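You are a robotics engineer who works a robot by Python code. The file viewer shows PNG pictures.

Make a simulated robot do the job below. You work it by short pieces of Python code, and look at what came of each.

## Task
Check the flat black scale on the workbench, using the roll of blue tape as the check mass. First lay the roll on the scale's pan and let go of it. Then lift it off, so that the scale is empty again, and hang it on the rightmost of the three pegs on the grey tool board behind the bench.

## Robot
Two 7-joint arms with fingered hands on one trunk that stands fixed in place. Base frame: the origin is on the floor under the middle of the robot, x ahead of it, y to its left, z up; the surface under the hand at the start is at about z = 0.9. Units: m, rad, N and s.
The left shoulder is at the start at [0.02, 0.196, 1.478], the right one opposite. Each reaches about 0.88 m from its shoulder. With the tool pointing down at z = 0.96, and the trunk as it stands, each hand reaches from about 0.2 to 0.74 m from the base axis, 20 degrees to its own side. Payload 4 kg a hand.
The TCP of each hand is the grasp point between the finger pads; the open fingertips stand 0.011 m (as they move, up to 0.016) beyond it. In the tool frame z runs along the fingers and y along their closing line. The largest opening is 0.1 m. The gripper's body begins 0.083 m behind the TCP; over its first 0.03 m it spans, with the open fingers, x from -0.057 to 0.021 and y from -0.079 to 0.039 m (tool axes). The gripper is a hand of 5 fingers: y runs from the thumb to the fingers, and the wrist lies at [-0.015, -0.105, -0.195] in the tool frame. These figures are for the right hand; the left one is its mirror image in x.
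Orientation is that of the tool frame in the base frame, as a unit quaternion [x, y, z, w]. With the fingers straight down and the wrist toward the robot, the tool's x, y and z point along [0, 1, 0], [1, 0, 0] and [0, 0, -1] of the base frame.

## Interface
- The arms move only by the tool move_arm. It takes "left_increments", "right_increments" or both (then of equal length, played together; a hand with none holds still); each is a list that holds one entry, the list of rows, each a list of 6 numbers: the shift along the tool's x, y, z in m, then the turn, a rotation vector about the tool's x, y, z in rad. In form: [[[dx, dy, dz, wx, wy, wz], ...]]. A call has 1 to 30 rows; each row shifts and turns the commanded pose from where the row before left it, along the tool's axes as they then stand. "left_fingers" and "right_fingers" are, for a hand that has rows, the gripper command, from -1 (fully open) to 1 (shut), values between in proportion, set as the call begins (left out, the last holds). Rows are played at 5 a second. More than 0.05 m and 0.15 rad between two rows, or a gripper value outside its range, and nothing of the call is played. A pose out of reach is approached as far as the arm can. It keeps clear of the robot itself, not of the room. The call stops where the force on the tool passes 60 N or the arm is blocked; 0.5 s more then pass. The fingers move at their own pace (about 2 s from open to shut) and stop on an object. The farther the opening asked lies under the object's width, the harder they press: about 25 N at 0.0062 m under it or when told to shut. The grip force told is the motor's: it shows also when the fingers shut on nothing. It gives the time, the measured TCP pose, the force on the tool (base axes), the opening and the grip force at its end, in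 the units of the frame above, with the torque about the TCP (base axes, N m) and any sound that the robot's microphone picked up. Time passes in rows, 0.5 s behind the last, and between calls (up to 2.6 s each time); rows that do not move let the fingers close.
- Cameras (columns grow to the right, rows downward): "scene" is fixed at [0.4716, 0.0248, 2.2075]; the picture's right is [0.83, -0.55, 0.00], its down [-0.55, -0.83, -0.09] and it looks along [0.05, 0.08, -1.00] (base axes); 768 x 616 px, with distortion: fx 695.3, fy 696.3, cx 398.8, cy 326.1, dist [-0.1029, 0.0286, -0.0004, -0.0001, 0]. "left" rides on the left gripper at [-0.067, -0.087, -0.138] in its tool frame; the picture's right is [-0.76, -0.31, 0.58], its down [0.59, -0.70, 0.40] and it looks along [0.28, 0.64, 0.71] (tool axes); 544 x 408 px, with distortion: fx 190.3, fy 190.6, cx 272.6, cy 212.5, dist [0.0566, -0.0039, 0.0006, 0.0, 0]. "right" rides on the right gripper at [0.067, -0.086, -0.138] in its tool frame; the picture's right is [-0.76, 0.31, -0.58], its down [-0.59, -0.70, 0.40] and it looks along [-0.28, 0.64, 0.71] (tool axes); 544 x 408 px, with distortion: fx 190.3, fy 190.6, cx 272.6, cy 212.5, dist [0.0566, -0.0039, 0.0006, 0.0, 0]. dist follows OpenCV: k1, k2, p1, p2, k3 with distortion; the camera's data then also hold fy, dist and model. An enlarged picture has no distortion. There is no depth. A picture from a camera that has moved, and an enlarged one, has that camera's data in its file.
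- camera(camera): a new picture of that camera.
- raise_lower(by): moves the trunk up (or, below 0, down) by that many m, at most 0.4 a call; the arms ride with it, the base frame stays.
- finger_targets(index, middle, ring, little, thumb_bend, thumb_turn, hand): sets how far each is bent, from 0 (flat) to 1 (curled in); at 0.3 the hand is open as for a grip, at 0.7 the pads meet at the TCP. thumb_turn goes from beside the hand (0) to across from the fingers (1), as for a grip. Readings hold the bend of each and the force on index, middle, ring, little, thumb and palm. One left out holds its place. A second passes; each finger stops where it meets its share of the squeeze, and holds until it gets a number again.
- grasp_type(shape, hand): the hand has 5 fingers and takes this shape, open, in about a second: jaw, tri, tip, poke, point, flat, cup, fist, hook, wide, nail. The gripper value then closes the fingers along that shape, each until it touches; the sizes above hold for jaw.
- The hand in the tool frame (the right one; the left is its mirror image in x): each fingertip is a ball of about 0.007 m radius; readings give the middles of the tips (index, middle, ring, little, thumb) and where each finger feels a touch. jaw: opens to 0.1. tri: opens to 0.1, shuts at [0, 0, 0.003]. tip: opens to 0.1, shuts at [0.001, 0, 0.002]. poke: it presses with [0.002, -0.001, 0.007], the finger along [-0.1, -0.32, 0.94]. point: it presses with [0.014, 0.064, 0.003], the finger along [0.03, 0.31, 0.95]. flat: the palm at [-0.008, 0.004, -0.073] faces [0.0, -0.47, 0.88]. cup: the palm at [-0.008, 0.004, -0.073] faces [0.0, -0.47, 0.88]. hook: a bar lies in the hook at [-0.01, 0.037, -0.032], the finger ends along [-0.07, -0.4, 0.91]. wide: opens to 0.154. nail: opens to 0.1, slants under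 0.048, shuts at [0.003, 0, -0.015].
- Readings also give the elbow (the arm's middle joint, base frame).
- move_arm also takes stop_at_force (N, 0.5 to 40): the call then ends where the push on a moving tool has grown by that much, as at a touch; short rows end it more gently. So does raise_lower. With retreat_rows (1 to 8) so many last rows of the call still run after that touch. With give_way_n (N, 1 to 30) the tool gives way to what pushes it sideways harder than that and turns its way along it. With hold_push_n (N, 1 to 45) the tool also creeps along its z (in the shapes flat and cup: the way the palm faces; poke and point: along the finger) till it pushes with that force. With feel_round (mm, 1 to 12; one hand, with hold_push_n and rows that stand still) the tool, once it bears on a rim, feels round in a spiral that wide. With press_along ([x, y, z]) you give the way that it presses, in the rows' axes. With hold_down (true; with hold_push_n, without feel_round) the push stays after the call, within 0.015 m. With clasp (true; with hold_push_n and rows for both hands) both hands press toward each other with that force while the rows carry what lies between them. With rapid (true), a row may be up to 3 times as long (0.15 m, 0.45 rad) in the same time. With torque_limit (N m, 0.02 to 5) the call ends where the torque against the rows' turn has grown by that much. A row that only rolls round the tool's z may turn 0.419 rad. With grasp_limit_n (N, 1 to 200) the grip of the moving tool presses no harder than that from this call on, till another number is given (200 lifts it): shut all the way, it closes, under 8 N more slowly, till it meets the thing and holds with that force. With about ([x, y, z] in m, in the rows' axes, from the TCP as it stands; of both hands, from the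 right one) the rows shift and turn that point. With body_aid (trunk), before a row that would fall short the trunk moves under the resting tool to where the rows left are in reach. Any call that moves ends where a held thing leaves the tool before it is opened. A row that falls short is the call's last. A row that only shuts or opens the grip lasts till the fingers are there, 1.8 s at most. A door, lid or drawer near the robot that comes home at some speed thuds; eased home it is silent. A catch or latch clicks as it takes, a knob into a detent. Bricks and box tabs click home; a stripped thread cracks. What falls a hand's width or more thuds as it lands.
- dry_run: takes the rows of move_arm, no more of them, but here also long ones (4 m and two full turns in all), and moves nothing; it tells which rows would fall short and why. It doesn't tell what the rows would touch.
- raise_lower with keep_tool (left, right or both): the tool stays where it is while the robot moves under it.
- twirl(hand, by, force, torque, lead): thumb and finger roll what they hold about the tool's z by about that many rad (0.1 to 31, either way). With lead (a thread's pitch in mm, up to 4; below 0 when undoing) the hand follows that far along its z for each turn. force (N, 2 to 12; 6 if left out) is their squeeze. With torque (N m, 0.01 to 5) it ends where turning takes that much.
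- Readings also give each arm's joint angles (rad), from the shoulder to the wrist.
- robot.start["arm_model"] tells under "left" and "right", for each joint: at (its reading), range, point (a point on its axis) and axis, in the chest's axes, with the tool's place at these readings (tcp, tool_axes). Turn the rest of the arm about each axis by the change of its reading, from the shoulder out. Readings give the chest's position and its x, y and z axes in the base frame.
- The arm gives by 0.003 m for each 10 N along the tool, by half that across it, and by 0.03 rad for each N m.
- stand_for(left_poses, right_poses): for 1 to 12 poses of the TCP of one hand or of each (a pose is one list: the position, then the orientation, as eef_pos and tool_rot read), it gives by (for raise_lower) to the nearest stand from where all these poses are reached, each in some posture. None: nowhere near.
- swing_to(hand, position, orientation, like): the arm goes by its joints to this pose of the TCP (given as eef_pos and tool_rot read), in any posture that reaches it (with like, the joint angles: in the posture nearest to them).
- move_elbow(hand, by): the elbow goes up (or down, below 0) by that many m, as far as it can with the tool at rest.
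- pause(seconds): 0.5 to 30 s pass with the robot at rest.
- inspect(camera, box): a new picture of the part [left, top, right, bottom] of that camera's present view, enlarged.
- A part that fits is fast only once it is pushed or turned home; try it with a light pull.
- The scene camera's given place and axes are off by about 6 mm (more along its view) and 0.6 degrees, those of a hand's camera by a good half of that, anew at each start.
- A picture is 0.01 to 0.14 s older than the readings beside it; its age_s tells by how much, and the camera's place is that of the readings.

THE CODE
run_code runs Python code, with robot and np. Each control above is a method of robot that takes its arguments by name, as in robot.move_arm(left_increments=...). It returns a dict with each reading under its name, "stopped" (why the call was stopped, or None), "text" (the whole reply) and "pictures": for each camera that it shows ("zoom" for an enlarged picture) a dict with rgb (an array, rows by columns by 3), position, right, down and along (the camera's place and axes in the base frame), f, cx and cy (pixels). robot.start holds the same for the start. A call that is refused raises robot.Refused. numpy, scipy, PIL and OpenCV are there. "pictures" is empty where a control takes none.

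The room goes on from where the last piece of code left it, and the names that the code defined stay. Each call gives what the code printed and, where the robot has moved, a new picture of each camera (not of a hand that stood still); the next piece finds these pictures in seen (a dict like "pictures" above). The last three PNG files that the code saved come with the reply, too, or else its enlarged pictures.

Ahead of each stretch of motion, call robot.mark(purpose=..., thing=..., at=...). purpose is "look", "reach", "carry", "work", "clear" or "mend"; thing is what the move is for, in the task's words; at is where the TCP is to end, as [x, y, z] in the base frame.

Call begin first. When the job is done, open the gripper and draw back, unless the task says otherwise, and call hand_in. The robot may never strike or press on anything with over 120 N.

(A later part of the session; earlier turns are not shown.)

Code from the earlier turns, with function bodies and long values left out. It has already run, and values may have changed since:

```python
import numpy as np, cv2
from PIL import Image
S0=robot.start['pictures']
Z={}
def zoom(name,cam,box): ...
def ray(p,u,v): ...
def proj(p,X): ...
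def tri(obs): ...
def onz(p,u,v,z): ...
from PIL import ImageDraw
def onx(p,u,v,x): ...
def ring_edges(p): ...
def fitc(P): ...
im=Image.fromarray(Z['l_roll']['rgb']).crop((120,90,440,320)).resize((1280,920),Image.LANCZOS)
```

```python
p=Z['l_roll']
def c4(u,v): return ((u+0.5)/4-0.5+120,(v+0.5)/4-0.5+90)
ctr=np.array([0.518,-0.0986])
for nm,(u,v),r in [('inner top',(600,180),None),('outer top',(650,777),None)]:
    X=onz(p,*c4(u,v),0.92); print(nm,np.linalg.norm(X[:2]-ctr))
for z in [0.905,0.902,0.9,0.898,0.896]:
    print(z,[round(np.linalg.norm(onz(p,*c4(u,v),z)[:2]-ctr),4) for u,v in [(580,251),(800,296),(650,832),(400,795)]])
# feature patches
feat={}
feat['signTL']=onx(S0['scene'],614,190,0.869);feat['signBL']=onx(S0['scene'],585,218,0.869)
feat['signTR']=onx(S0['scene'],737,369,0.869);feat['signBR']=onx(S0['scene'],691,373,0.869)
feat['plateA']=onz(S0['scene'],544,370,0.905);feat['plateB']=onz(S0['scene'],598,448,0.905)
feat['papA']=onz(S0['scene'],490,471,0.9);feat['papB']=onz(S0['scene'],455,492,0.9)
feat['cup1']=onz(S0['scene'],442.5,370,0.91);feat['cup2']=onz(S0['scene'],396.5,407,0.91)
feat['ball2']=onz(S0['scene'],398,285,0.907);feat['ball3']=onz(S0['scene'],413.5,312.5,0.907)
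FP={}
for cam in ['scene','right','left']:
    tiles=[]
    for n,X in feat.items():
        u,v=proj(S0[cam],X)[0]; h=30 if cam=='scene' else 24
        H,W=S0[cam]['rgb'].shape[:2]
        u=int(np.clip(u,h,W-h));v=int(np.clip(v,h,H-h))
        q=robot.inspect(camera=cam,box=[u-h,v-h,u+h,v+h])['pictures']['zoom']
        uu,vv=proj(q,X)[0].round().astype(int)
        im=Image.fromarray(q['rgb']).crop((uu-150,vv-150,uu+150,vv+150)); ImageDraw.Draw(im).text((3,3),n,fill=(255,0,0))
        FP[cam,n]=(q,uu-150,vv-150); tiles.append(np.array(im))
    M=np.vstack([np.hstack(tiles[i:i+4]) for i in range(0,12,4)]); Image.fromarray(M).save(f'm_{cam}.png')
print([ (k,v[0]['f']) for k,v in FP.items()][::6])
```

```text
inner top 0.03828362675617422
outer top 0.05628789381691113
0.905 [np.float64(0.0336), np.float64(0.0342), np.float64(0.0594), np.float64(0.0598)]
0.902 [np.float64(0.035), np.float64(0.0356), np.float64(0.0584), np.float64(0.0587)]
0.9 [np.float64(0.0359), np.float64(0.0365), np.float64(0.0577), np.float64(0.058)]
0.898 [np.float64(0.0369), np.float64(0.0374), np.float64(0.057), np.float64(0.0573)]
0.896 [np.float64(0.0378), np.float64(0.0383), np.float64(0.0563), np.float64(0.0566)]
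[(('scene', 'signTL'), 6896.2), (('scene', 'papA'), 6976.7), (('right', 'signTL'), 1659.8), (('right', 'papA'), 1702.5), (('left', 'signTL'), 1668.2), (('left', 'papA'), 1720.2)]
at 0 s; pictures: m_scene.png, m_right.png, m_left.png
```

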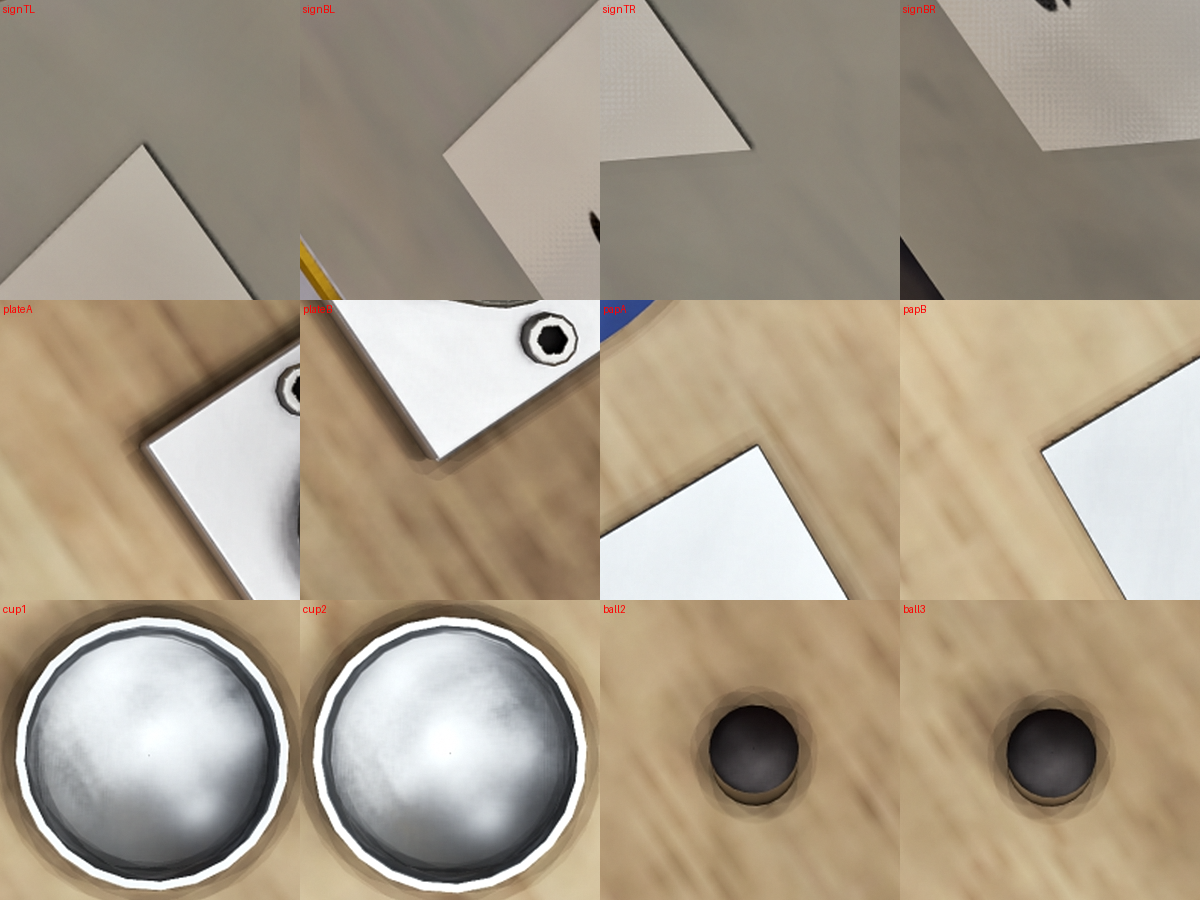

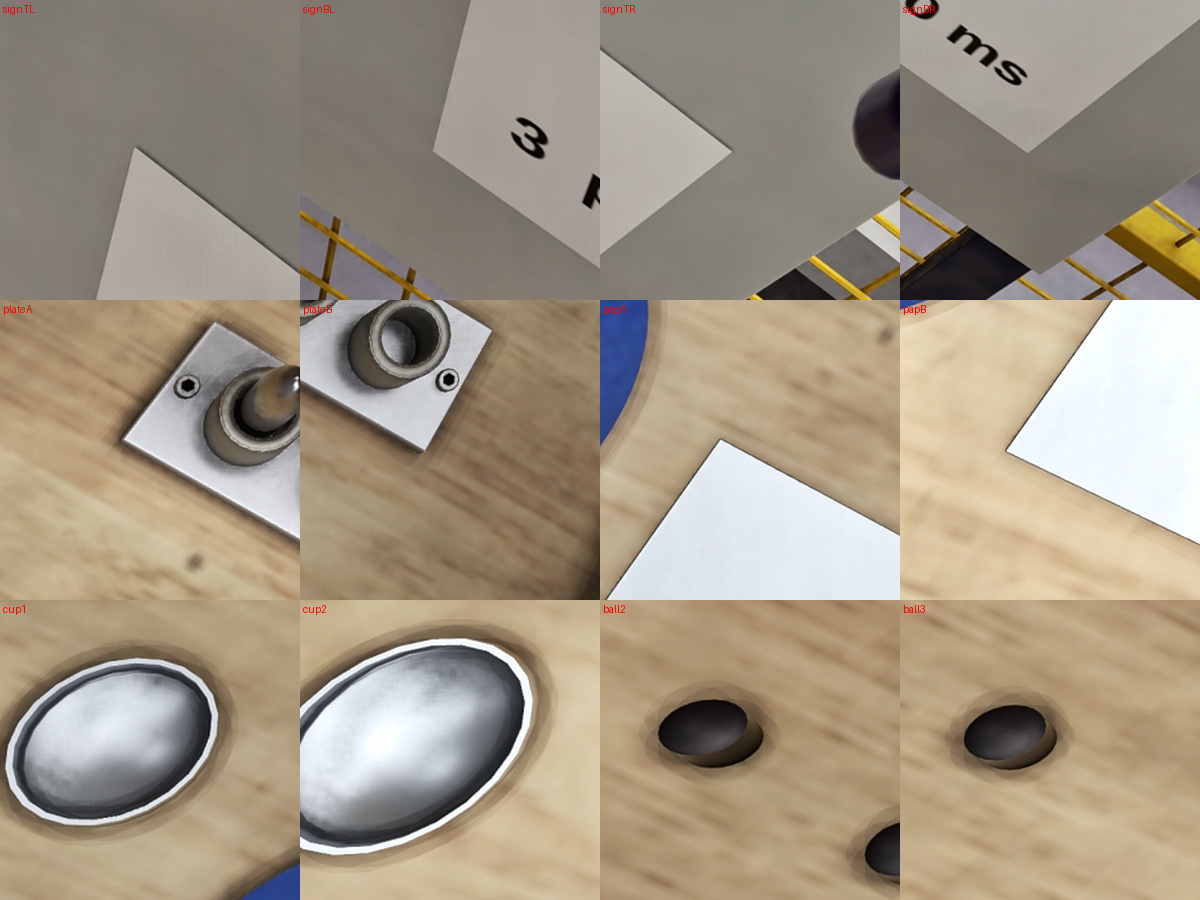

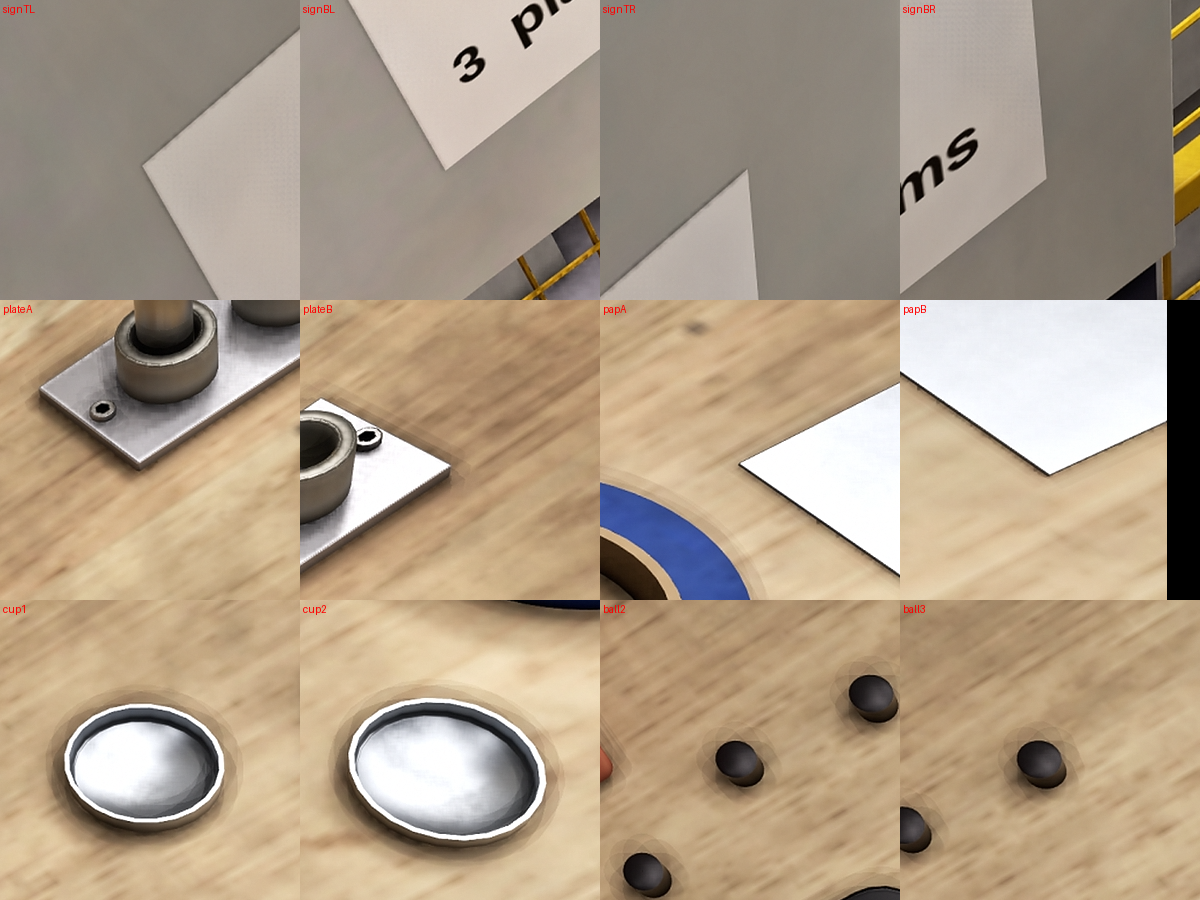

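```python
from scipy.spatial.transform import Rotation as Rot
from scipy.optimize import least_squares
names=list(feat)
pk={'scene':[(143,144),(442.5,155),(751,149),(1042.5,151),(147,446),(439,459),(758,445),(1041.5,451),(152.5,754),(449.5,754.5),(753.5,749),(1051.5,753)],
'right':[(134.5,147),(432.5,151),(732.5,151.5),(1028,153),(123,439),(423,451),(720,438.5),(1005.5,451),(111.5,742),None,(702.5,727),(1004.5,732)],
'left':[(142.5,166),(445.5,170),(748,169),(1046.5,179),(140,462),(450,467),(739.5,464),(1049,475),(144,763),(447,769),(736,759),(1038,759)]}
OBS=[]  # (cam, pic, name, u, v)
for cam in pk:
    for i,n in enumerate(names):
        if pk[cam][i] is None: continue
        q,u0,v0=FP[cam,n]; u,v=pk[cam][i]
        OBS.append((cam,q,n,u-300*(i%4)+u0,v-300*(i//4)+v0))
OBS+=[('scene',Z['sc_peg'],'pegtip',186,420),('right',Z['r_peg'],'pegtip',155,233),('left',Z['l_peg'],'pegtip',321,228),
('scene',Z['sc_peg'],'pegbase',501,220),('right',Z['r_peg'],'pegbase',352,199),('left',Z['l_peg'],'pegbase',260,192)]
for cam,n in [('scene','sc_roll'),('right','r_roll'),('left','l_roll')]:
    o,i=ring_edges(Z[n]); c=fitc(np.array([onz(Z[n],u,v,0.924) for u,v in o]))[0]
    OBS.append((cam,Z[n],'roll',*proj(Z[n],[c[0],c[1],0.924])[0]))
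for n,a,b in [('dispA',(215.5,343),(275,305)),('dispB',(284,451),(348,275)),('dispC',(241,479),(372.5,309)),('dispD',(171,371),(297,341)),('T',(290,510),(393,277)),('logo',(547,202),(178,96))]:
    OBS+=[('scene',Z['sc_scale'],n,*a),('left',Z['l_scale'],n,*b)]
def corr(p,e):
    # e: shift and turn in the camera's own axes
    A=np.stack([p['right'],p['down'],p['along']],1); U,_,Vt=np.linalg.svd(A); A=U@Vt
    B=A@Rot.from_rotvec(e[3:]).as_matrix(); q=dict(p)
    q['position']=p['position']+A@e[:3]; q['right'],q['down'],q['along']=B.T; return q
cams=['scene','right','left']
SIG={'scene':np.array([.004,.004,.007,.007,.007,.007]),'right':np.array([.0022,.0022,.003,.004,.004,.004])};SIG['left']=SIG['right']
def bundle(OBS,extra=None):
    N=sorted(set(o[2] for o in OBS))
    X0=np.array([tri([(o[1],o[3],o[4]) for o in OBS if o[2]==n])[0] for n in N])
    def res(x):
        E=dict(zip(cams,x[:18].reshape(3,6)));P=dict(zip(N,x[18:].reshape(-1,3)));r=[]
        for cam,q,n,u,v in OBS:
            r+=list((proj(corr(q,E[cam]),P[n])[0]-[u,v])/(0.8+q['f']*0.00015))
        for c in cams: r+=list(E[c]/SIG[c])
        s=0.0004
        r+=[(P['signTL'][2]-P['signTR'][2])/s,(P['signBL'][2]-P['signBR'][2])/s,(P['signTL'][0]-P['signBL'][0])/s,(P['signTR'][0]-P['signBR'][0])/s,
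            (P['signTL'][1]-P['signBL'][1])/s,(P['papA'][2]-P['papB'][2])/s,(P['plateA'][2]-P['plateB'][2])/s,(P['ball2'][2]-P['ball3'][2])/s,(P['roll'][2]-P['papA'][2]-0.023)/0.001]
        if extra: r+=extra(P,E)
        return np.array(r)
    s=least_squares(res,np.r_[np.zeros(18),X0.ravel()],x_scale=0.001)
    C=np.linalg.inv(s.jac.T@s.jac); sd=np.sqrt(np.diag(C))[18:].reshape(-1,3)
    E=dict(zip(cams,s.x[:18].reshape(3,6)));P=dict(zip(N,s.x[18:].reshape(-1,3)))
    print('cost',s.cost,len(s.fun))
    for c in cams: print(c,E[c].round(4))
    for n,d in zip(N,sd): print(n,P[n].round(4),d.round(4))
    return E,P,s
E,P,s=bundle(OBS)
```

```text
cost 10.981765363305021 139
scene [ 0.004   0.0038 -0.0011  0.0079 -0.0089  0.0023]
right [ 0.0003 -0.0003 -0.0038  0.0012  0.0003 -0.0024]
left [-0.0001  0.0009  0.0037  0.0026  0.0002 -0.0014]
T [0.315  0.2038 0.9325] [0.0026 0.0023 0.0091]
ball2 [0.5762 0.1983 0.9261] [0.0027 0.0022 0.0073]
ball3 [0.5712 0.1392 0.9262] [0.0027 0.002  0.0073]
cup1 [0.5562 0.0207 0.9245] [0.0026 0.002  0.0073]
cup2 [0.4479 0.011  0.9232] [0.0024 0.0021 0.0074]
dispA [0.3273 0.2868 0.9313] [0.0026 0.0029 0.0099]
dispB [0.3262 0.2292 0.9245] [0.0026 0.0025 0.0094]
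dispC [0.3029 0.2294 0.9237] [0.0027 0.0025 0.0096]
dispD [0.3029 0.2884 0.9256] [0.0028 0.003  0.0104]
logo [0.4884 0.2579 0.9291] [0.0025 0.0026 0.0085]
papA [ 0.5291 -0.182   0.9108] [0.0026 0.0029 0.0073]
papB [ 0.4507 -0.1774  0.9108] [0.0025 0.0029 0.0073]
pegbase [0.8654 0.1061 1.4519] [0.0041 0.0019 0.0031]
pegtip [0.7897 0.1062 1.4601] [0.0035 0.0018 0.003 ]
plateA [ 0.7148 -0.0824  0.9168] [0.0035 0.0025 0.0074]
plateB [ 0.7143 -0.2582  0.9167] [0.0035 0.0036 0.0074]
roll [ 0.5171 -0.0924  0.934 ] [0.0025 0.0024 0.0072]
signBL [0.8675 0.0958 1.1265] [0.0043 0.0021 0.0056]
signBR [ 0.8666 -0.2002  1.1264] [0.0043 0.0031 0.0056]
signTL [0.8676 0.0959 1.2844] [0.0042 0.002  0.0043]
signTR [ 0.8667 -0.2001  1.2845] [0.0043 0.003  0.0044]
at 0 s; pictures: none, as the robot has not moved
```

```python
zoom('sc_lh','scene',[140,125,300,285])
zoom('l_lh','left',[180,150,340,350])
zoom('sc_rh','scene',[560,405,730,545])
```

```text
sc_lh {'position': array([0.4716, 0.0248, 2.2075]), 'right': array([ 0.8347, -0.5507,  0.    ]), 'down': array([-0.5483, -0.8311, -0.0925]), 'along': array([ 0.0509,  0.0772, -0.9957]), 'f': 2603.0, 'cx': 1064.5, 'cy': 768.2, 'age_s': 0.024, 'rgb': (614, 768, 3)}
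l_lh {'position': array([0.323 , 0.1919, 1.6964]), 'right': array([-0.3079, -0.7566, -0.5768]), 'down': array([-0.7032,  0.5893, -0.3977]), 'along': array([ 0.6408,  0.2831, -0.7135]), 'f': 398.6, 'cx': 297.6, 'cy': 129.8, 'age_s': 0.048, 'rgb': (410, 544, 3)}
sc_rh {'position': array([0.4716, 0.0248, 2.2075]), 'right': array([ 0.8347, -0.5507,  0.    ]), 'down': array([-0.5483, -0.8311, -0.0925]), 'along': array([ 0.0509,  0.0772, -0.9957]), 'f': 2912.2, 'cx': -673.2, 'cy': -332.6, 'age_s': 0.024, 'rgb': (614, 768, 3)}
at 0 s; pictures: sc_lh.png, l_lh.png, sc_rh.png
```

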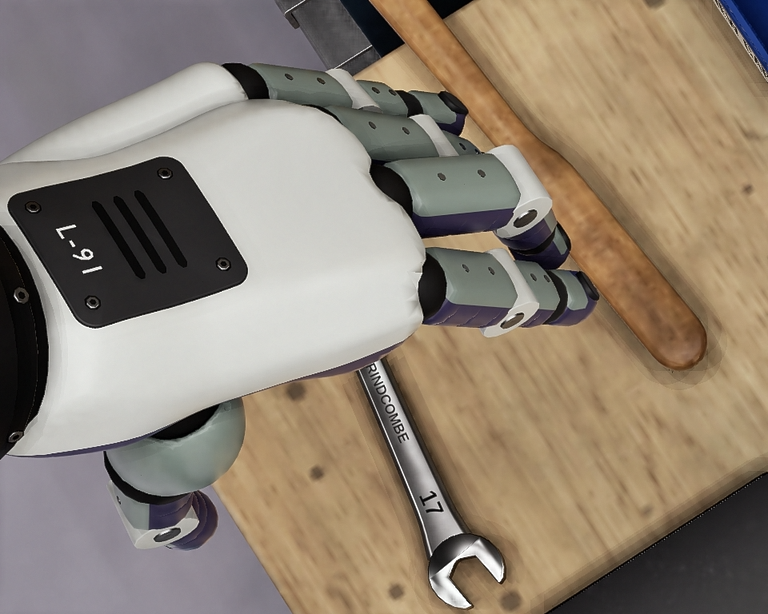

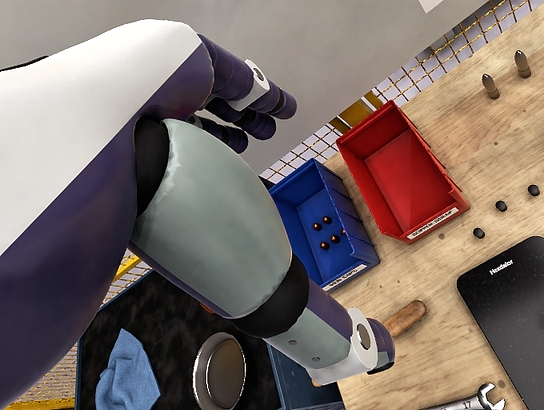

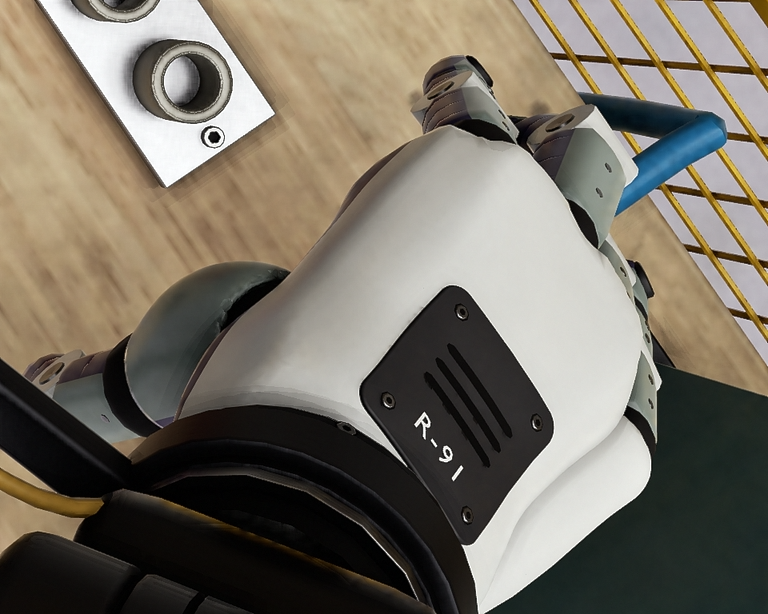

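```python
AM=robot.start['arm_model']['left']
def fk(q,chest_p=None,chest_R=None,full=False):
    R=np.eye(3);t=np.zeros(3);pts=[]
    for a,p,ax,qq in zip(AM['at'],AM['point'],AM['axis'],q):
        p=np.array(p);ax=np.array(ax)/np.linalg.norm(ax); pts.append(R@p+t)
        Ri=Rot.from_rotvec(ax*(qq-a)).as_matrix(); t=R@(p-Ri@p)+t; R=R@Ri
    cp=np.array([0,0,1.4764]) if chest_p is None else chest_p
    X=R@np.array(AM['tcp'])+t+cp; Rt=R@np.array(AM['tool_axes']).T
    return (X,Rt,np.array(pts)+cp) if full else (X,Rt)
def Rdown(yaw):
    return Rot.from_euler('z',yaw,degrees=True)*Rot.from_matrix(np.array([[0,1,0],[1,0,0],[0,0,-1.]]).T)
def Rpeg(roll,pitch=0,yaw=0):
    # roll 0: fingers (tool y) up; roll>0: fingers toward the robot's left
    B=Rot.from_matrix(np.array([[0,1,0],[0,0,1],[1,0,0.]]).T)
    return Rot.from_euler('z',yaw,degrees=True)*Rot.from_euler('y',pitch,degrees=True)*Rot.from_euler('x',-roll,degrees=True)*B
def rows_from(p,R,poses):
    out=[]
    for p2,R2 in poses:
        out.append([float(x) for x in np.r_[R.inv().apply(np.array(p2)-p),(R.inv()*R2).as_rotvec()]]); p,R=np.array(p2),R2
    return out
p0=np.array(robot.start['left_eef_pos']);R0=Rot.from_quat(robot.start['left_tool_rot'])
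lo,hi=np.array(AM['range']).T
def ik(p,R,q0,dz=0,w=0.02):
    cp=np.array([0,0,1.4764+dz])
    def f(q):
        X,Rt=fk(q,cp); return np.r_[(X-p)*10,Rot.from_matrix(Rt@R.as_matrix().T).as_rotvec()*3,(q-q0)*w]
    s=least_squares(f,np.clip(q0,lo+1e-3,hi-1e-3),bounds=(lo,hi)); X,Rt,pts=fk(s.x,cp,True)
    return s.x,np.linalg.norm(X-p),pts
ROLL=np.array([0.517,-0.093,0.922]); PAN=np.array([0.42,0.258,0.937]); HANG=np.array([0.84,0.106,1.42])
for rollang in [0,45,90,-45,-90]:
    Ra=Rdown(-35);Rb=Rdown(-25);Rc=Rpeg(rollang)
    off=lambda R:R.apply([0,0.047,0])
    poses=[(ROLL+off(Ra)+[0,0,0.1],Ra),(ROLL+off(Ra),Ra),(ROLL+off(Ra)+[0,0,0.08],Ra),(PAN+off(Rb)+[0,0,0.06],Rb),(PAN+off(Rb),Rb),(PAN+off(Rb)+[0,0,0.1],Rb),(HANG+off(Rc)-[0.11,0,0],Rc),(HANG+off(Rc),Rc)]
    r=robot.dry_run(left_increments=[rows_from(p0,R0,poses)])
    print(rollang,Rc.apply([0,1,0]).round(2),r['text'])
```

```text
0 [0. 0. 1.] left hand would fall short: row 1, 2, 3, 4, 5, 6, 7, 8 (row 1: joint 1, 2 at its end (1 is at the shoulder); short by 0.289 m and 0.262 rad; another posture of the arm reaches the last pose; with body_aid the robot looks for a place from which the rows are in reach)
left fingertips at the last pose, as now bent (base frame): [[0.84, 0.1, 1.524], [0.844, 0.117, 1.526], [0.84, 0.134, 1.527], [0.819, 0.149, 1.522], [0.843, 0.106, 1.411]]
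45 [0.   0.71 0.71] left hand would fall short: row 1, 2, 3, 4, 5, 6, 7, 8 (row 1: joint 1, 2 at its end (1 is at the shoulder); short by 0.289 m and 0.262 rad; another posture of the arm reaches the last pose; with body_aid the robot looks for a place from which the rows are in reach)
left fingertips at the last pose, as now bent (base frame): [[0.84, 0.174, 1.499], [0.844, 0.187, 1.488], [0.84, 0.2, 1.477], [0.819, 0.207, 1.463], [0.843, 0.098, 1.415]]
90 [0. 1. 0.] left hand would fall short: row 1, 2, 3, 4, 5, 6, 7, 8 (row 1: joint 1, 2 at its end (1 is at the shoulder); short by 0.289 m and 0.262 rad; another posture of the arm reaches the last pose; with body_aid the robot looks for a place from which the rows are in reach)
left fingertips at the last pose, as now bent (base frame): [[0.84, 0.208, 1.428], [0.844, 0.21, 1.411], [0.84, 0.211, 1.394], [0.819, 0.206, 1.379], [0.843, 0.095, 1.422]]
-45 [ 0.   -0.71  0.71] left hand would fall short: row 1, 2, 3, 4, 5, 6, 7, 8 (row 1: joint 1, 2 at its end (1 is at the shoulder); short by 0.289 m and 0.262 rad; another posture of the arm reaches the last pose; with body_aid the robot looks for a place from which the rows are in reach)
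left fingertips at the last pose, as now bent (base frame): [[0.84, 0.029, 1.49], [0.844, 0.04, 1.504], [0.84, 0.051, 1.516], [0.819, 0.066, 1.523], [0.843, 0.114, 1.415]]
-90 [ 0. -1.  0.] left hand would fall short: row 1, 2, 3, 4, 5, 6, 7, 8 (row 1: joint 1, 2 at its end (1 is at the shoulder); short by 0.289 m and 0.262 rad; another posture of the arm reaches the last pose; with body_aid the robot looks for a place from which the rows are in reach)
left fingertips at the last pose, as now bent (base frame): [[0.84, 0.004, 1.416], [0.844, 0.002, 1.433], [0.84, 0.001, 1.45], [0.819, 0.006, 1.465], [0.843, 0.117, 1.422]]
at 0 s; pictures: scene
```

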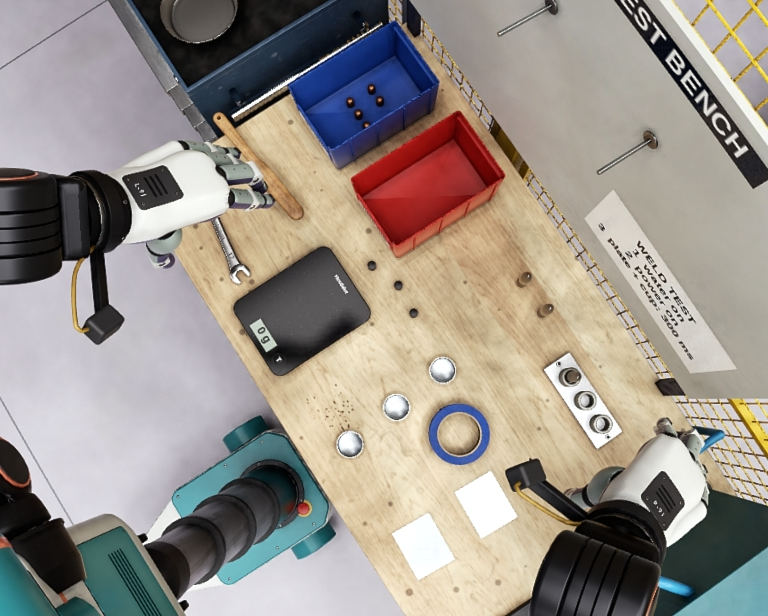

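```python
pr=np.array(robot.start['right_eef_pos']);Rr=Rot.from_quat(robot.start['right_tool_rot'])
off=lambda R:R.apply([0,0.047,0])
def P7(p,R): return [float(x) for x in np.r_[p,R.as_quat()]]
for rollang in [0,60,90,-90]:
    Ra=Rdown(15);Rb=Rdown(45);Rc=Rpeg(rollang)
    poses=[(ROLL+off(Ra)+[0,0,0.1],Ra),(ROLL+off(Ra),Ra),(ROLL+off(Ra)+[0,0,0.08],Ra),(PAN+off(Rb)+[0,0,0.06],Rb),(PAN+off(Rb),Rb),(PAN+off(Rb)+[0,0,0.1],Rb),(HANG+off(Rc)-[0.11,0,0],Rc),(HANG+off(Rc),Rc)]
    r=robot.dry_run(right_increments=[rows_from(pr,Rr,poses)])
    print('R',rollang,r['text'].split('\n')[0])
    print('   ',robot.stand_for(right_poses=[P7(*x) for x in poses])['text'])
for rollang in [0,60,90,-60,-90]:
    Ra=Rdown(-35);Rb=Rdown(-25);Rc=Rpeg(rollang)
    poses=[(ROLL+off(Ra),Ra),(PAN+off(Rb),Rb),(HANG+off(Rc)-[0.11,0,0],Rc),(HANG+off(Rc),Rc)]
    print('L',rollang,robot.stand_for(left_poses=[P7(*x) for x in poses])['text'])
```

```text
R 0 right hand would fall short: row 7, 8 (row 7: joint 2, 3, 5 at its end (1 is at the shoulder); short by 0.283 m and 0.89 rad; no clear posture reaches the last pose from here; with body_aid the robot looks for a place from which the rows are in reach)
    by: None
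R 60 right hand would fall short: row 7, 8 (row 7: joint 2, 3, 5 at its end (1 is at the shoulder); short by 0.222 m and 0.698 rad; no clear posture reaches the last pose from here; with body_aid the robot looks for a place from which the rows are in reach)
    by: None
R 90 right hand would fall short: row 7, 8 (row 7: joint 5 at its end (1 is at the shoulder); short by 0.158 m and 0.576 rad; no clear posture reaches the last pose from here; with body_aid the robot looks for a place from which the rows are in reach)
    by: None
R -90 right hand would fall short: row 7, 8 (row 7: joint 3, 5 at its end (1 is at the shoulder); short by 0.4 m and 1.972 rad; no clear posture reaches the last pose from here; with body_aid the robot looks for a place from which the rows are in reach)
    by: None
L 0 by: -0.2
L 60 by: None
L 90 by: None
L -60 by: -0.1
L -90 by: -0.1
at 0 s; pictures: scene
```

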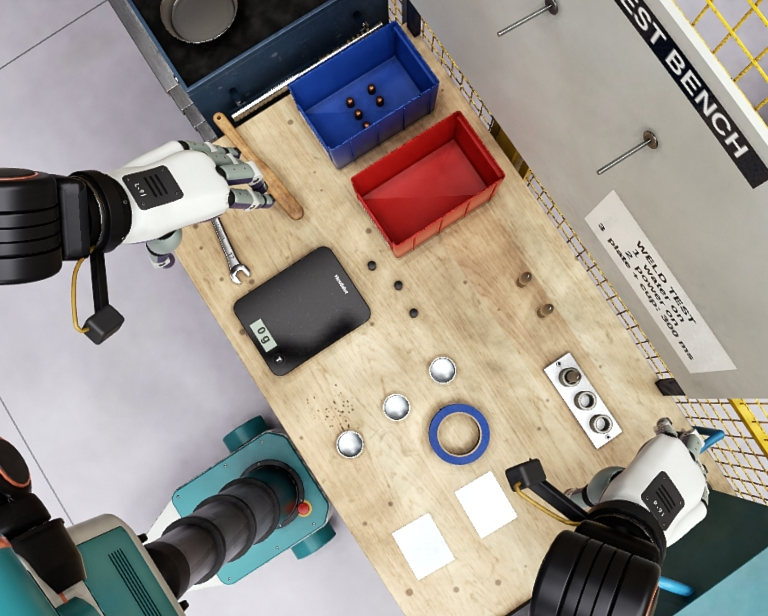

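```python
np.set_printoptions(precision=4,suppress=True,linewidth=160)
sf=lambda ps: robot.stand_for(left_poses=[P7(*x) for x in ps])['text']
for o in [0,0.047]:
    print('offset',o)
    for yaw in [-20,-35,-50,-65]:
        R=Rdown(yaw); p=ROLL+R.apply([0,o,0]); q,e,pts=ik(p,R,np.array([0.6,0.3,0.5,1.0,0,0,0]))
        print(' roll yaw',yaw,sf([(p,R)]),q.round(2),round(e,4),pts[3].round(2))
    for ra in [0,-30,-45,-60,-75,-90]:
        R=Rpeg(ra); p=HANG+R.apply([0,o,0]); q,e,pts=ik(p,R,np.array([1.0,0.5,0.5,0.8,0,0,0]))
        print(' peg roll',ra,sf([(p,R)]),q.round(2),round(e,4),pts[3].round(2),np.linalg.norm(pts[5]-pts[1]).round(3))
for q4 in [0.035,0.2,0.3,0.4,0.6,0.8]:
    _,_,pts=fk(np.array([0,0,0,q4,0,0,0]),full=True); print(q4,np.linalg.norm(pts[5]-pts[1]))
X,Rt,pts=fk(np.zeros(7),full=True);print(pts,X,Rt)
```

```text
offset 0
Traceback (most recent call last):
  File "code11", line 7, in <module>
    R=Rdown(yaw); p=ROLL+R.apply([0,o,0]); q,e,pts=ik(p,R,np.array([0.6,0.3,0.5,1.0,0,0,0]))
                                                   ~~^^^^^^^^^^^^^^^^^^^^^^^^^^^^^^^^^^^^^^^
  File "code9", line 28, in ik
    s=least_squares(f,np.clip(q0,lo+1e-3,hi-1e-3),bounds=(lo,hi)); X,Rt,pts=fk(s.x,cp,True)
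                                                                   ^^^^^^^^
ValueError: not enough values to unpack (expected 3, got 2)
at 0 s; pictures: none, as the robot has not moved
```

```python
def ik(p,R,q0,dz=0,w=0.02):
    cp=np.array([0,0,1.4764+dz])
    def f(q):
        X,Rt=fk(q,cp); return np.r_[(X-p)*10,Rot.from_matrix(Rt@R.as_matrix().T).as_rotvec()*3,(q-q0)*w]
    s=least_squares(f,np.clip(q0,lo+1e-3,hi-1e-3),bounds=(lo,hi)); X,Rt,pts=fk(s.x,cp,full=True)
    return s.x,np.linalg.norm(X-p),pts
for o in [0,0.047]:
    print('offset',o)
    for yaw in [-20,-35,-50,-65]:
        R=Rdown(yaw); p=ROLL+R.apply([0,o,0]); q,e,pts=ik(p,R,np.array([0.6,0.3,0.5,1.0,0,0,0]))
        print(' roll yaw',yaw,sf([(p,R)]),q.round(2),round(e,4),pts[3].round(2))
    for ra in [0,-30,-45,-60,-75,-90]:
        R=Rpeg(ra); p=HANG+R.apply([0,o,0]); q,e,pts=ik(p,R,np.array([1.0,0.5,0.5,0.8,0,0,0]))
        print(' peg roll',ra,sf([(p,R)]),q.round(2),round(e,4),pts[3].round(2),np.linalg.norm(pts[5]-pts[1]).round(3))
for q4 in [0.035,0.2,0.3,0.4,0.6,0.8]:
    _,_,pts=fk(np.array([0,0,0,q4,0,0,0]),full=True); print(q4,np.linalg.norm(pts[5]-pts[1]))
X,Rt,pts=fk(np.zeros(7),full=True);print(pts,X,Rt)
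```

```text
offset 0
 roll yaw -20 by: -0.1 [ 0.26 -0.4  -0.15  1.12 -0.3  -0.82 -0.07] 0.0 [0.13 0.06 1.18]
 roll yaw -35 by: -0.2 [ 0.3  -0.3  -0.22  1.11  0.01 -0.87 -0.37] 0.0 [0.15 0.09 1.18]
 roll yaw -50 by: -0.2 [ 0.38 -0.22 -0.29  1.04  0.28 -0.92 -0.65] 0.0 [0.17 0.11 1.18]
 roll yaw -65 by: -0.2 [ 0.46 -0.23 -0.24  0.92  0.44 -1.02 -1.  ] 0.0 [0.19 0.11 1.19]
 peg roll 0 by: -0.2 [ 1.04 -0.16  0.15  0.57 -0.13  0.61 -0.1 ] 0.0 [0.33 0.15 1.33] 0.651
 peg roll -30 by: -0.1 [ 1.02  0.03 -0.19  0.69 -0.31  0.48 -0.05] 0.0 [0.33 0.2  1.32] 0.642
 peg roll -45 by: -0.1 [ 1.05  0.13 -0.39  0.74 -0.39  0.41  0.01] 0.0 [0.33 0.23 1.33] 0.637
 peg roll -60 by: -0.1 [ 1.11  0.24 -0.62  0.79 -0.48  0.36  0.09] 0.0 [0.33 0.26 1.35] 0.633
 peg roll -75 by: 0.0 [ 1.21  0.34 -0.88  0.82 -0.57  0.31  0.2 ] 0.0 [0.34 0.29 1.38] 0.63
 peg roll -90 by: 0.0 [ 1.35  0.4  -1.17  0.84 -0.69  0.28  0.34] 0.0 [0.34 0.3  1.42] 0.627
offset 0.047
 roll yaw -20 by: -0.2 [ 0.46 -0.4  -0.13  0.83 -0.32 -0.73  0.02] 0.0 [0.19 0.06 1.21]
 roll yaw -35 by: -0.3 [ 0.49 -0.4  -0.07  0.8  -0.08 -0.75 -0.41] 0.0 [0.19 0.06 1.21]
 roll yaw -50 by: -0.3 [ 0.54 -0.36 -0.1   0.73  0.17 -0.81 -0.74] 0.0 [0.21 0.07 1.22]
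 roll yaw -65 by: -0.3 [ 0.62 -0.37 -0.02  0.62  0.29 -0.9  -1.09] 0.0 [0.23 0.07 1.23]
 peg roll 0 by: -0.1 [ 1.05 -0.17  0.13  0.71 -0.12  0.47 -0.1 ] 0.0 [0.33 0.14 1.33] 0.64
 peg roll -30 by: -0.1 [ 1.06  0.01 -0.23  0.76 -0.28  0.37 -0.05] 0.0 [0.33 0.19 1.33] 0.635
 peg roll -45 by: -0.1 [ 1.09  0.11 -0.45  0.79 -0.36  0.31 -0.  ] 0.0 [0.34 0.22 1.34] 0.633
 peg roll -60 by: -0.1 [ 1.16  0.2  -0.69  0.81 -0.42  0.26  0.07] 0.0 [0.34 0.25 1.36] 0.631
 peg roll -75 by: 0.0 [ 1.26  0.29 -0.98  0.83 -0.47  0.22  0.16] 0.0 [0.35 0.27 1.39] 0.629
 peg roll -90 by: 0.0 [ 1.4   0.34 -1.31  0.84 -0.5   0.18  0.25] 0.0 [0.35 0.28 1.43] 0.628
0.035 0.6610015599984862
0.2 0.6628223355333691
0.3 0.6617344650648683
0.4 0.6589952325436517
0.6 0.6485943311974635
0.8 0.6317240788436002
[[0.0194 0.1251 1.4767]
 [0.0194 0.1961 1.4767]
 [0.0195 0.1961 1.3737]
 [0.05   0.1961 1.1335]
 [0.0196 0.1961 1.032 ]
 [0.0197 0.1962 0.8167]
 [0.0197 0.1961 0.7616]] [-0.0136  0.1811  0.5976] [[-0.0002  0.7989 -0.6015]
 [ 1.      0.0001 -0.0001]
 [ 0.     -0.6015 -0.7989]]
at 0 s; pictures: scene
```

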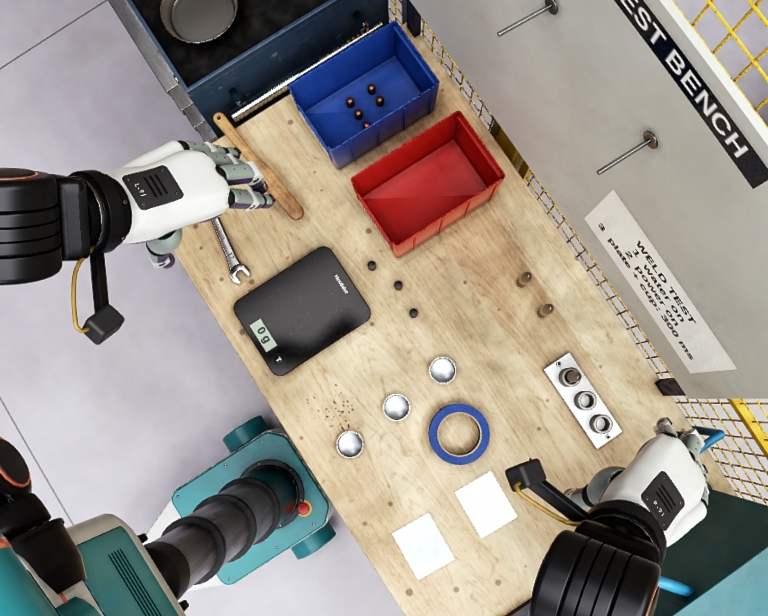

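```python
for o in [0,0.047]:
  for yaw in [0,-20,-35,-50]:
    R=Rdown(yaw); p=ROLL+R.apply([0,o,0])
    print(o,yaw,robot.dry_run(left_increments=[rows_from(p0,R0,[(p,R)])])['text'].split('\n')[0][-190:])
SC={c:corr(S0[c],E[c]) for c in cams}
zoom('r_mach','right',[200,240,420,408]); zoom('sc_mach','scene',[490,400,768,616]); zoom('l_mach','left',[420,0,544,140])
```

```text
0 0 at its end (1 is at the shoulder); short by 0.356 m and 0.0 rad; another posture of the arm reaches the last pose; with body_aid the robot looks for a place from which the rows are in reach)
0 -20 t its end (1 is at the shoulder); short by 0.34 m and 0.157 rad; another posture of the arm reaches the last pose; with body_aid the robot looks for a place from which the rows are in reach)
0 -35  its end (1 is at the shoulder); short by 0.328 m and 0.262 rad; another posture of the arm reaches the last pose; with body_aid the robot looks for a place from which the rows are in reach)
0 -50  its end (1 is at the shoulder); short by 0.318 m and 0.384 rad; another posture of the arm reaches the last pose; with body_aid the robot looks for a place from which the rows are in reach)
0.047 0 at its end (1 is at the shoulder); short by 0.366 m and 0.0 rad; another posture of the arm reaches the last pose; with body_aid the robot looks for a place from which the rows are in reach)
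0.047 -20  its end (1 is at the shoulder); short by 0.362 m and 0.175 rad; another posture of the arm reaches the last pose; with body_aid the robot looks for a place from which the rows are in reach)
0.047 -35  its end (1 is at the shoulder); short by 0.356 m and 0.279 rad; another posture of the arm reaches the last pose; with body_aid the robot looks for a place from which the rows are in reach)
0.047 -50  its end (1 is at the shoulder); short by 0.352 m and 0.401 rad; another posture of the arm reaches the last pose; with body_aid the robot looks for a place from which the rows are in reach)
r_mach {'position': array([ 0.5262, -0.0807,  1.683 ]), 'right': array([ 0.3066, -0.7581,  0.5756]), 'down': array([-0.7034, -0.5879, -0.3995]), 'along': array([ 0.6412, -0.2824, -0.7134]), 'f': 482.0, 'cx': 182.1, 'cy': -63.5, 'age_s': 0.046, 'rgb': (410, 544, 3)}
sc_mach {'position': array([0.4716, 0.0248, 2.2075]), 'right': array([ 0.8347, -0.5507,  0.    ]), 'down': array([-0.5483, -0.8311, -0.0925]), 'along': array([ 0.0509,  0.0772, -0.9957]), 'f': 1809.7, 'cx': -238.1, 'cy': -183.7, 'age_s': 0.024, 'rgb': (614, 768, 3)}
l_mach {'position': array([0.323 , 0.1919, 1.6964]), 'right': array([-0.3079, -0.7566, -0.5768]), 'down': array([-0.7032,  0.5893, -0.3977]), 'along': array([ 0.6408,  0.2831, -0.7135]), 'f': 598.6, 'cx': -296.0, 'cy': 619.0, 'age_s': 0.048, 'rgb': (410, 544, 3)}
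at 0 s; pictures: scene, r_mach.png, sc_mach.png, l_mach.png
```

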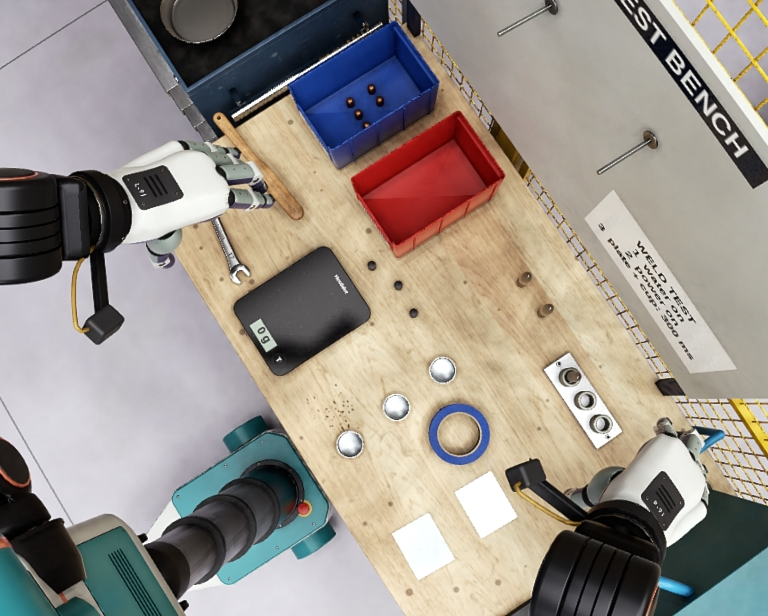

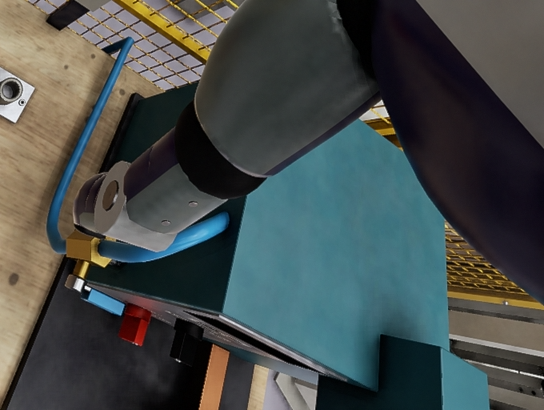

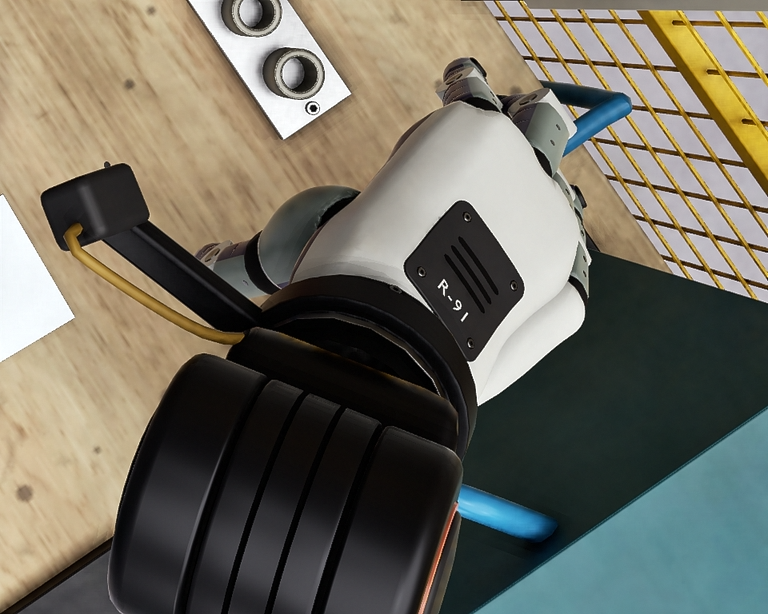

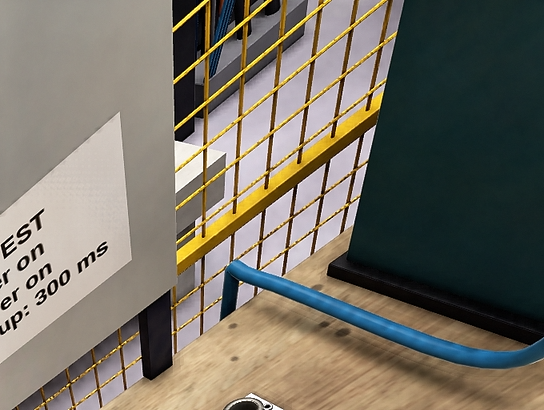

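```python
q_start=np.array(robot.start['left_joint angles'])
Ra=Rdown(-35); pg=ROLL+Ra.apply([0,0.047,0])+[0,0,0.10]
def ik_el(p,R,q0,ey):
    def f(q):
        X,Rt,pts=fk(q,full=True); return np.r_[(X-p)*10,Rot.from_matrix(Rt@R.as_matrix().T).as_rotvec()*3,(pts[3]-ey)*0.3]
    s=least_squares(f,np.clip(q0,lo+1e-3,hi-1e-3),bounds=(lo,hi)); return ik(p,R,s.x)
for ey in [[0.25,0.4,1.2],[0.3,0.4,1.35]]:
  for seed in [[1,0.2,-1,1,1,-0.8,-0.5],[1,0.2,-1,1,-2,0.8,2.5]]:
    q,e,pts=ik_el(pg,Ra,np.array(seed),np.array(ey)); print('q',q.round(2),round(e,4),'elbow',pts[3].round(3))
    for t in np.linspace(0,1,7):
        X,Rt,pt=fk(q_start+(q-q_start)*t,full=True); d=(pg-p0)/np.linalg.norm(pg-p0)
        print('    ',X.round(2),'off',np.linalg.norm(np.cross(X-p0,d)).round(2),'toolz',Rt[:,2].round(2),'el',pt[3].round(2),'wr',pt[5].round(2))
q=corr(Z['sc_lh'],E['scene'])
for nm,(u,v),z in [('thenar R',(175,497),1.62),('thumbIP side',(168,536),1.582),('thumb tip',(197,522),1.555),('index tip',(578,298),1.557)]:
    print(nm,R0.inv().apply(onz(q,u,v,z)-p0))
print('machine corner',onz(corr(Z['r_mach'],E['right']),135,93,0.925))
```

```text
q [ 0.86  0.1  -1.23  1.19  0.54 -0.91  0.48] 0.0 elbow [0.286 0.203 1.259]
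     [0.41 0.26 1.56] off 0.0 toolz [ 0.  0. -1.] el [0.06 0.47 1.69] wr [0.3  0.27 1.75]
     [0.45 0.4  1.5 ] off 0.16 toolz [ 0.11 -0.2  -0.97] el [0.04 0.52 1.58] wr [0.33 0.43 1.68]
     [0.49 0.47 1.36] off 0.3 toolz [ 0.12 -0.33 -0.94] el [0.06 0.54 1.46] wr [0.36 0.51 1.54]
     [0.53 0.42 1.2 ] off 0.35 toolz [ 0.02 -0.41 -0.91] el [0.1  0.51 1.35] wr [0.42 0.48 1.38]
     [0.56 0.27 1.07] off 0.3 toolz [-0.12 -0.38 -0.92] el [0.17 0.43 1.28] wr [0.48 0.35 1.26]
     [0.57 0.08 1.01] off 0.17 toolz [-0.18 -0.22 -0.96] el [0.24 0.32 1.25] wr [0.51 0.15 1.21]
     [ 0.56 -0.12  1.02] off 0.0 toolz [-0. -0. -1.] el [0.29 0.2  1.26] wr [ 0.48 -0.05  1.22]
q [ 0.55 -0.15 -0.52  1.15 -2.86  1.06  3.  ] 0.009 elbow [0.218 0.13  1.203]
     [0.41 0.26 1.56] off 0.0 toolz [ 0.  0. -1.] el [0.06 0.47 1.69] wr [0.3  0.27 1.75]
     [0.53 0.44 1.62] off 0.19 toolz [ 0.67 -0.09 -0.73] el [0.04 0.53 1.57] wr [0.32 0.43 1.69]
     [0.57 0.56 1.57] off 0.31 toolz [ 0.93 -0.02 -0.37] el [0.06 0.54 1.43] wr [0.35 0.53 1.56]
     [0.62 0.51 1.43] off 0.35 toolz [ 0.94 -0.15 -0.29] el [0.09 0.49 1.31] wr [0.4  0.52 1.39]
     [0.66 0.31 1.24] off 0.3 toolz [ 0.73 -0.43 -0.53] el [0.14 0.39 1.22] wr [0.46 0.4  1.25]
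     [0.63 0.06 1.07] off 0.16 toolz [ 0.27 -0.46 -0.85] el [0.19 0.27 1.19] wr [0.5  0.2  1.19]
     [ 0.56 -0.11  1.02] off 0.01 toolz [-0.02 -0.04 -1.  ] el [0.22 0.13 1.2 ] wr [ 0.49 -0.03  1.21]
q [ 1.1   0.14 -1.65  1.19  0.72 -0.75  0.78] 0.0 elbow [0.326 0.213 1.32 ]
     [0.41 0.26 1.56] off 0.0 toolz [ 0.  0. -1.] el [0.06 0.47 1.69] wr [0.3  0.27 1.75]
     [0.45 0.4  1.5 ] off 0.16 toolz [ 0.11 -0.26 -0.96] el [0.04 0.52 1.58] wr [0.33 0.44 1.68]
     [0.49 0.46 1.35] off 0.29 toolz [ 0.12 -0.43 -0.89] el [0.06 0.54 1.46] wr [0.37 0.51 1.52]
     [0.54 0.38 1.19] off 0.32 toolz [ 0.01 -0.53 -0.85] el [0.12 0.51 1.36] wr [0.43 0.46 1.37]
     [0.57 0.22 1.08] off 0.25 toolz [-0.15 -0.49 -0.86] el [0.2  0.43 1.3 ] wr [0.49 0.31 1.26]
     [0.57 0.03 1.03] off 0.12 toolz [-0.2  -0.28 -0.94] el [0.28 0.33 1.29] wr [0.51 0.12 1.22]
     [ 0.56 -0.12  1.02] off 0.0 toolz [-0. -0. -1.] el [0.33 0.21 1.32] wr [ 0.48 -0.05  1.22]
q [ 0.55 -0.15 -0.52  1.15 -2.86  1.06  3.  ] 0.009 elbow [0.218 0.13  1.203]
     [0.41 0.26 1.56] off 0.0 toolz [ 0.  0. -1.] el [0.06 0.47 1.69] wr [0.3  0.27 1.75]
     [0.53 0.44 1.62] off 0.19 toolz [ 0.67 -0.09 -0.73] el [0.04 0.53 1.57] wr [0.32 0.43 1.69]
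     [0.57 0.56 1.57] off 0.31 toolz [ 0.93 -0.02 -0.37] el [0.06 0.54 1.43] wr [0.35 0.53 1.56]
     [0.62 0.51 1.43] off 0.35 toolz [ 0.94 -0.15 -0.29] el [0.09 0.49 1.31] wr [0.4  0.52 1.39]
     [0.66 0.31 1.24] off 0.3 toolz [ 0.73 -0.43 -0.53] el [0.14 0.39 1.22] wr [0.46 0.4  1.25]
     [0.63 0.06 1.07] off 0.16 toolz [ 0.27 -0.46 -0.85] el [0.19 0.27 1.19] wr [0.5  0.2  1.19]
     [ 0.56 -0.11  1.02] off 0.01 toolz [-0.02 -0.04 -1.  ] el [0.22 0.13 1.2 ] wr [ 0.49 -0.03  1.21]
thenar R [-0.022  -0.0443 -0.0622]
thumbIP side [-0.0152 -0.0577 -0.0241]
thumb tip [-0.0065 -0.0548  0.0029]
index tip [-0.0118  0.0578  0.0005]
machine corner [ 0.8494 -0.418   0.925 ]
at 0 s; pictures: none, as the robot has not moved
```

```python
from scipy.spatial.transform import Slerp
def bez(ctrl,t):
    c=[np.array(x,float) for x in ctrl]
    while len(c)>1: c=[a*(1-t)+b*t for a,b in zip(c[:-1],c[1:])]
    return c[0]
def slerp(Ra,Rb,t): return Ra*Rot.from_rotvec((Ra.inv()*Rb).as_rotvec()*t)
tail=lambda Ra,Rb,Rc:[(ROLL+off(Ra),Ra),(ROLL+off(Ra)+[0,0,0.08],Ra),(PAN+off(Rb)+[0,0,0.06],Rb),(PAN+off(Rb),Rb),(PAN+off(Rb)+[0,0,0.1],Rb),(HANG+off(Rc)-[0.11,0,0],Rc),(HANG+off(Rc),Rc)]
for c1,c2 in [([0.45,0.26,1.3],[0.5,0.2,1.1]),([0.45,0.35,1.35],[0.5,0.3,1.1]),([0.47,0.45,1.4],[0.52,0.35,1.1]),([0.48,0.55,1.42],[0.55,0.45,1.1]),([0.55,0.3,1.4],[0.55,0.25,1.1]),([0.35,0.35,1.35],[0.45,0.3,1.1])]:
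    poses=[(bez([p0,c1,c2,pg],t),slerp(R0,Ra,t)) for t in np.linspace(0,1,21)[1:]]
    r=robot.dry_run(left_increments=[rows_from(p0,R0,poses+tail(Ra,Rdown(-35),Rpeg(-75)))])
    print(c1,c2,r['text'].split('\n')[0][:330])
print(r.keys())
```

```text
[0.45, 0.26, 1.3] [0.5, 0.2, 1.1] left hand would fall short: row 14, 15, 16, 17, 18, 19, 20, 21, 22, 23, 24, 25, 26, 27 (row 14: joint 1, 2 at its end (1 is at the shoulder); short by 0.032 m and 0.035 rad; another posture of the arm reaches the last pose; with body_aid the robot looks for a place from which the rows are in reach)
[0.45, 0.35, 1.35] [0.5, 0.3, 1.1] left hand would fall short: row 15, 16, 17, 18, 19, 20, 21, 22, 23, 24, 25, 26, 27 (row 15: joint 1, 2 at its end (1 is at the shoulder); short by 0.031 m and 0.017 rad; another posture of the arm reaches the last pose; with body_aid the robot looks for a place from which the rows are in reach)
[0.47, 0.45, 1.4] [0.52, 0.35, 1.1] left hand would fall short: row 15, 16, 17, 18, 19, 20, 21, 22, 23, 24, 25, 26, 27 (row 15: joint 1, 2 at its end (1 is at the shoulder); short by 0.011 m and 0.0 rad; another posture of the arm reaches the last pose; with body_aid the robot looks for a place from which the rows are in reach)
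[0.48, 0.55, 1.42] [0.55, 0.45, 1.1] left hand would fall short: row 16, 17, 18, 19, 20, 21, 22, 23, 24, 25, 26, 27 (row 16: joint 1, 2 at its end (1 is at the shoulder); short by 0.047 m and 0.017 rad; another posture of the arm reaches the last pose; with body_aid the robot looks for a place from which the rows are in reach)
[0.55, 0.3, 1.4] [0.55, 0.25, 1.1] left hand would fall short: row 14, 15, 16, 17, 18, 19, 20, 21, 22, 23, 24, 25, 26, 27 (row 14: joint 1, 2 at its end (1 is at the shoulder); short by 0.018 m and 0.017 rad; another posture of the arm reaches the last pose; with body_aid the robot looks for a place from which the rows are in reach)
[0.35, 0.35, 1.35] [0.45, 0.3, 1.1] left hand would fall short: row 15, 16, 17, 18, 19, 20, 21, 22, 23, 24, 25, 26, 27 (row 15: joint 1, 2 at its end (1 is at the shoulder); short by 0.019 m and 0.017 rad; another posture of the arm reaches the last pose; with body_aid the robot looks for a place from which the rows are in reach)
dict_keys(['stopped', 'text', 'left hand would fall short', 'left fingertips at the last pose, as now bent (base frame)', 'pictures'])
at 0 s; pictures: scene
```

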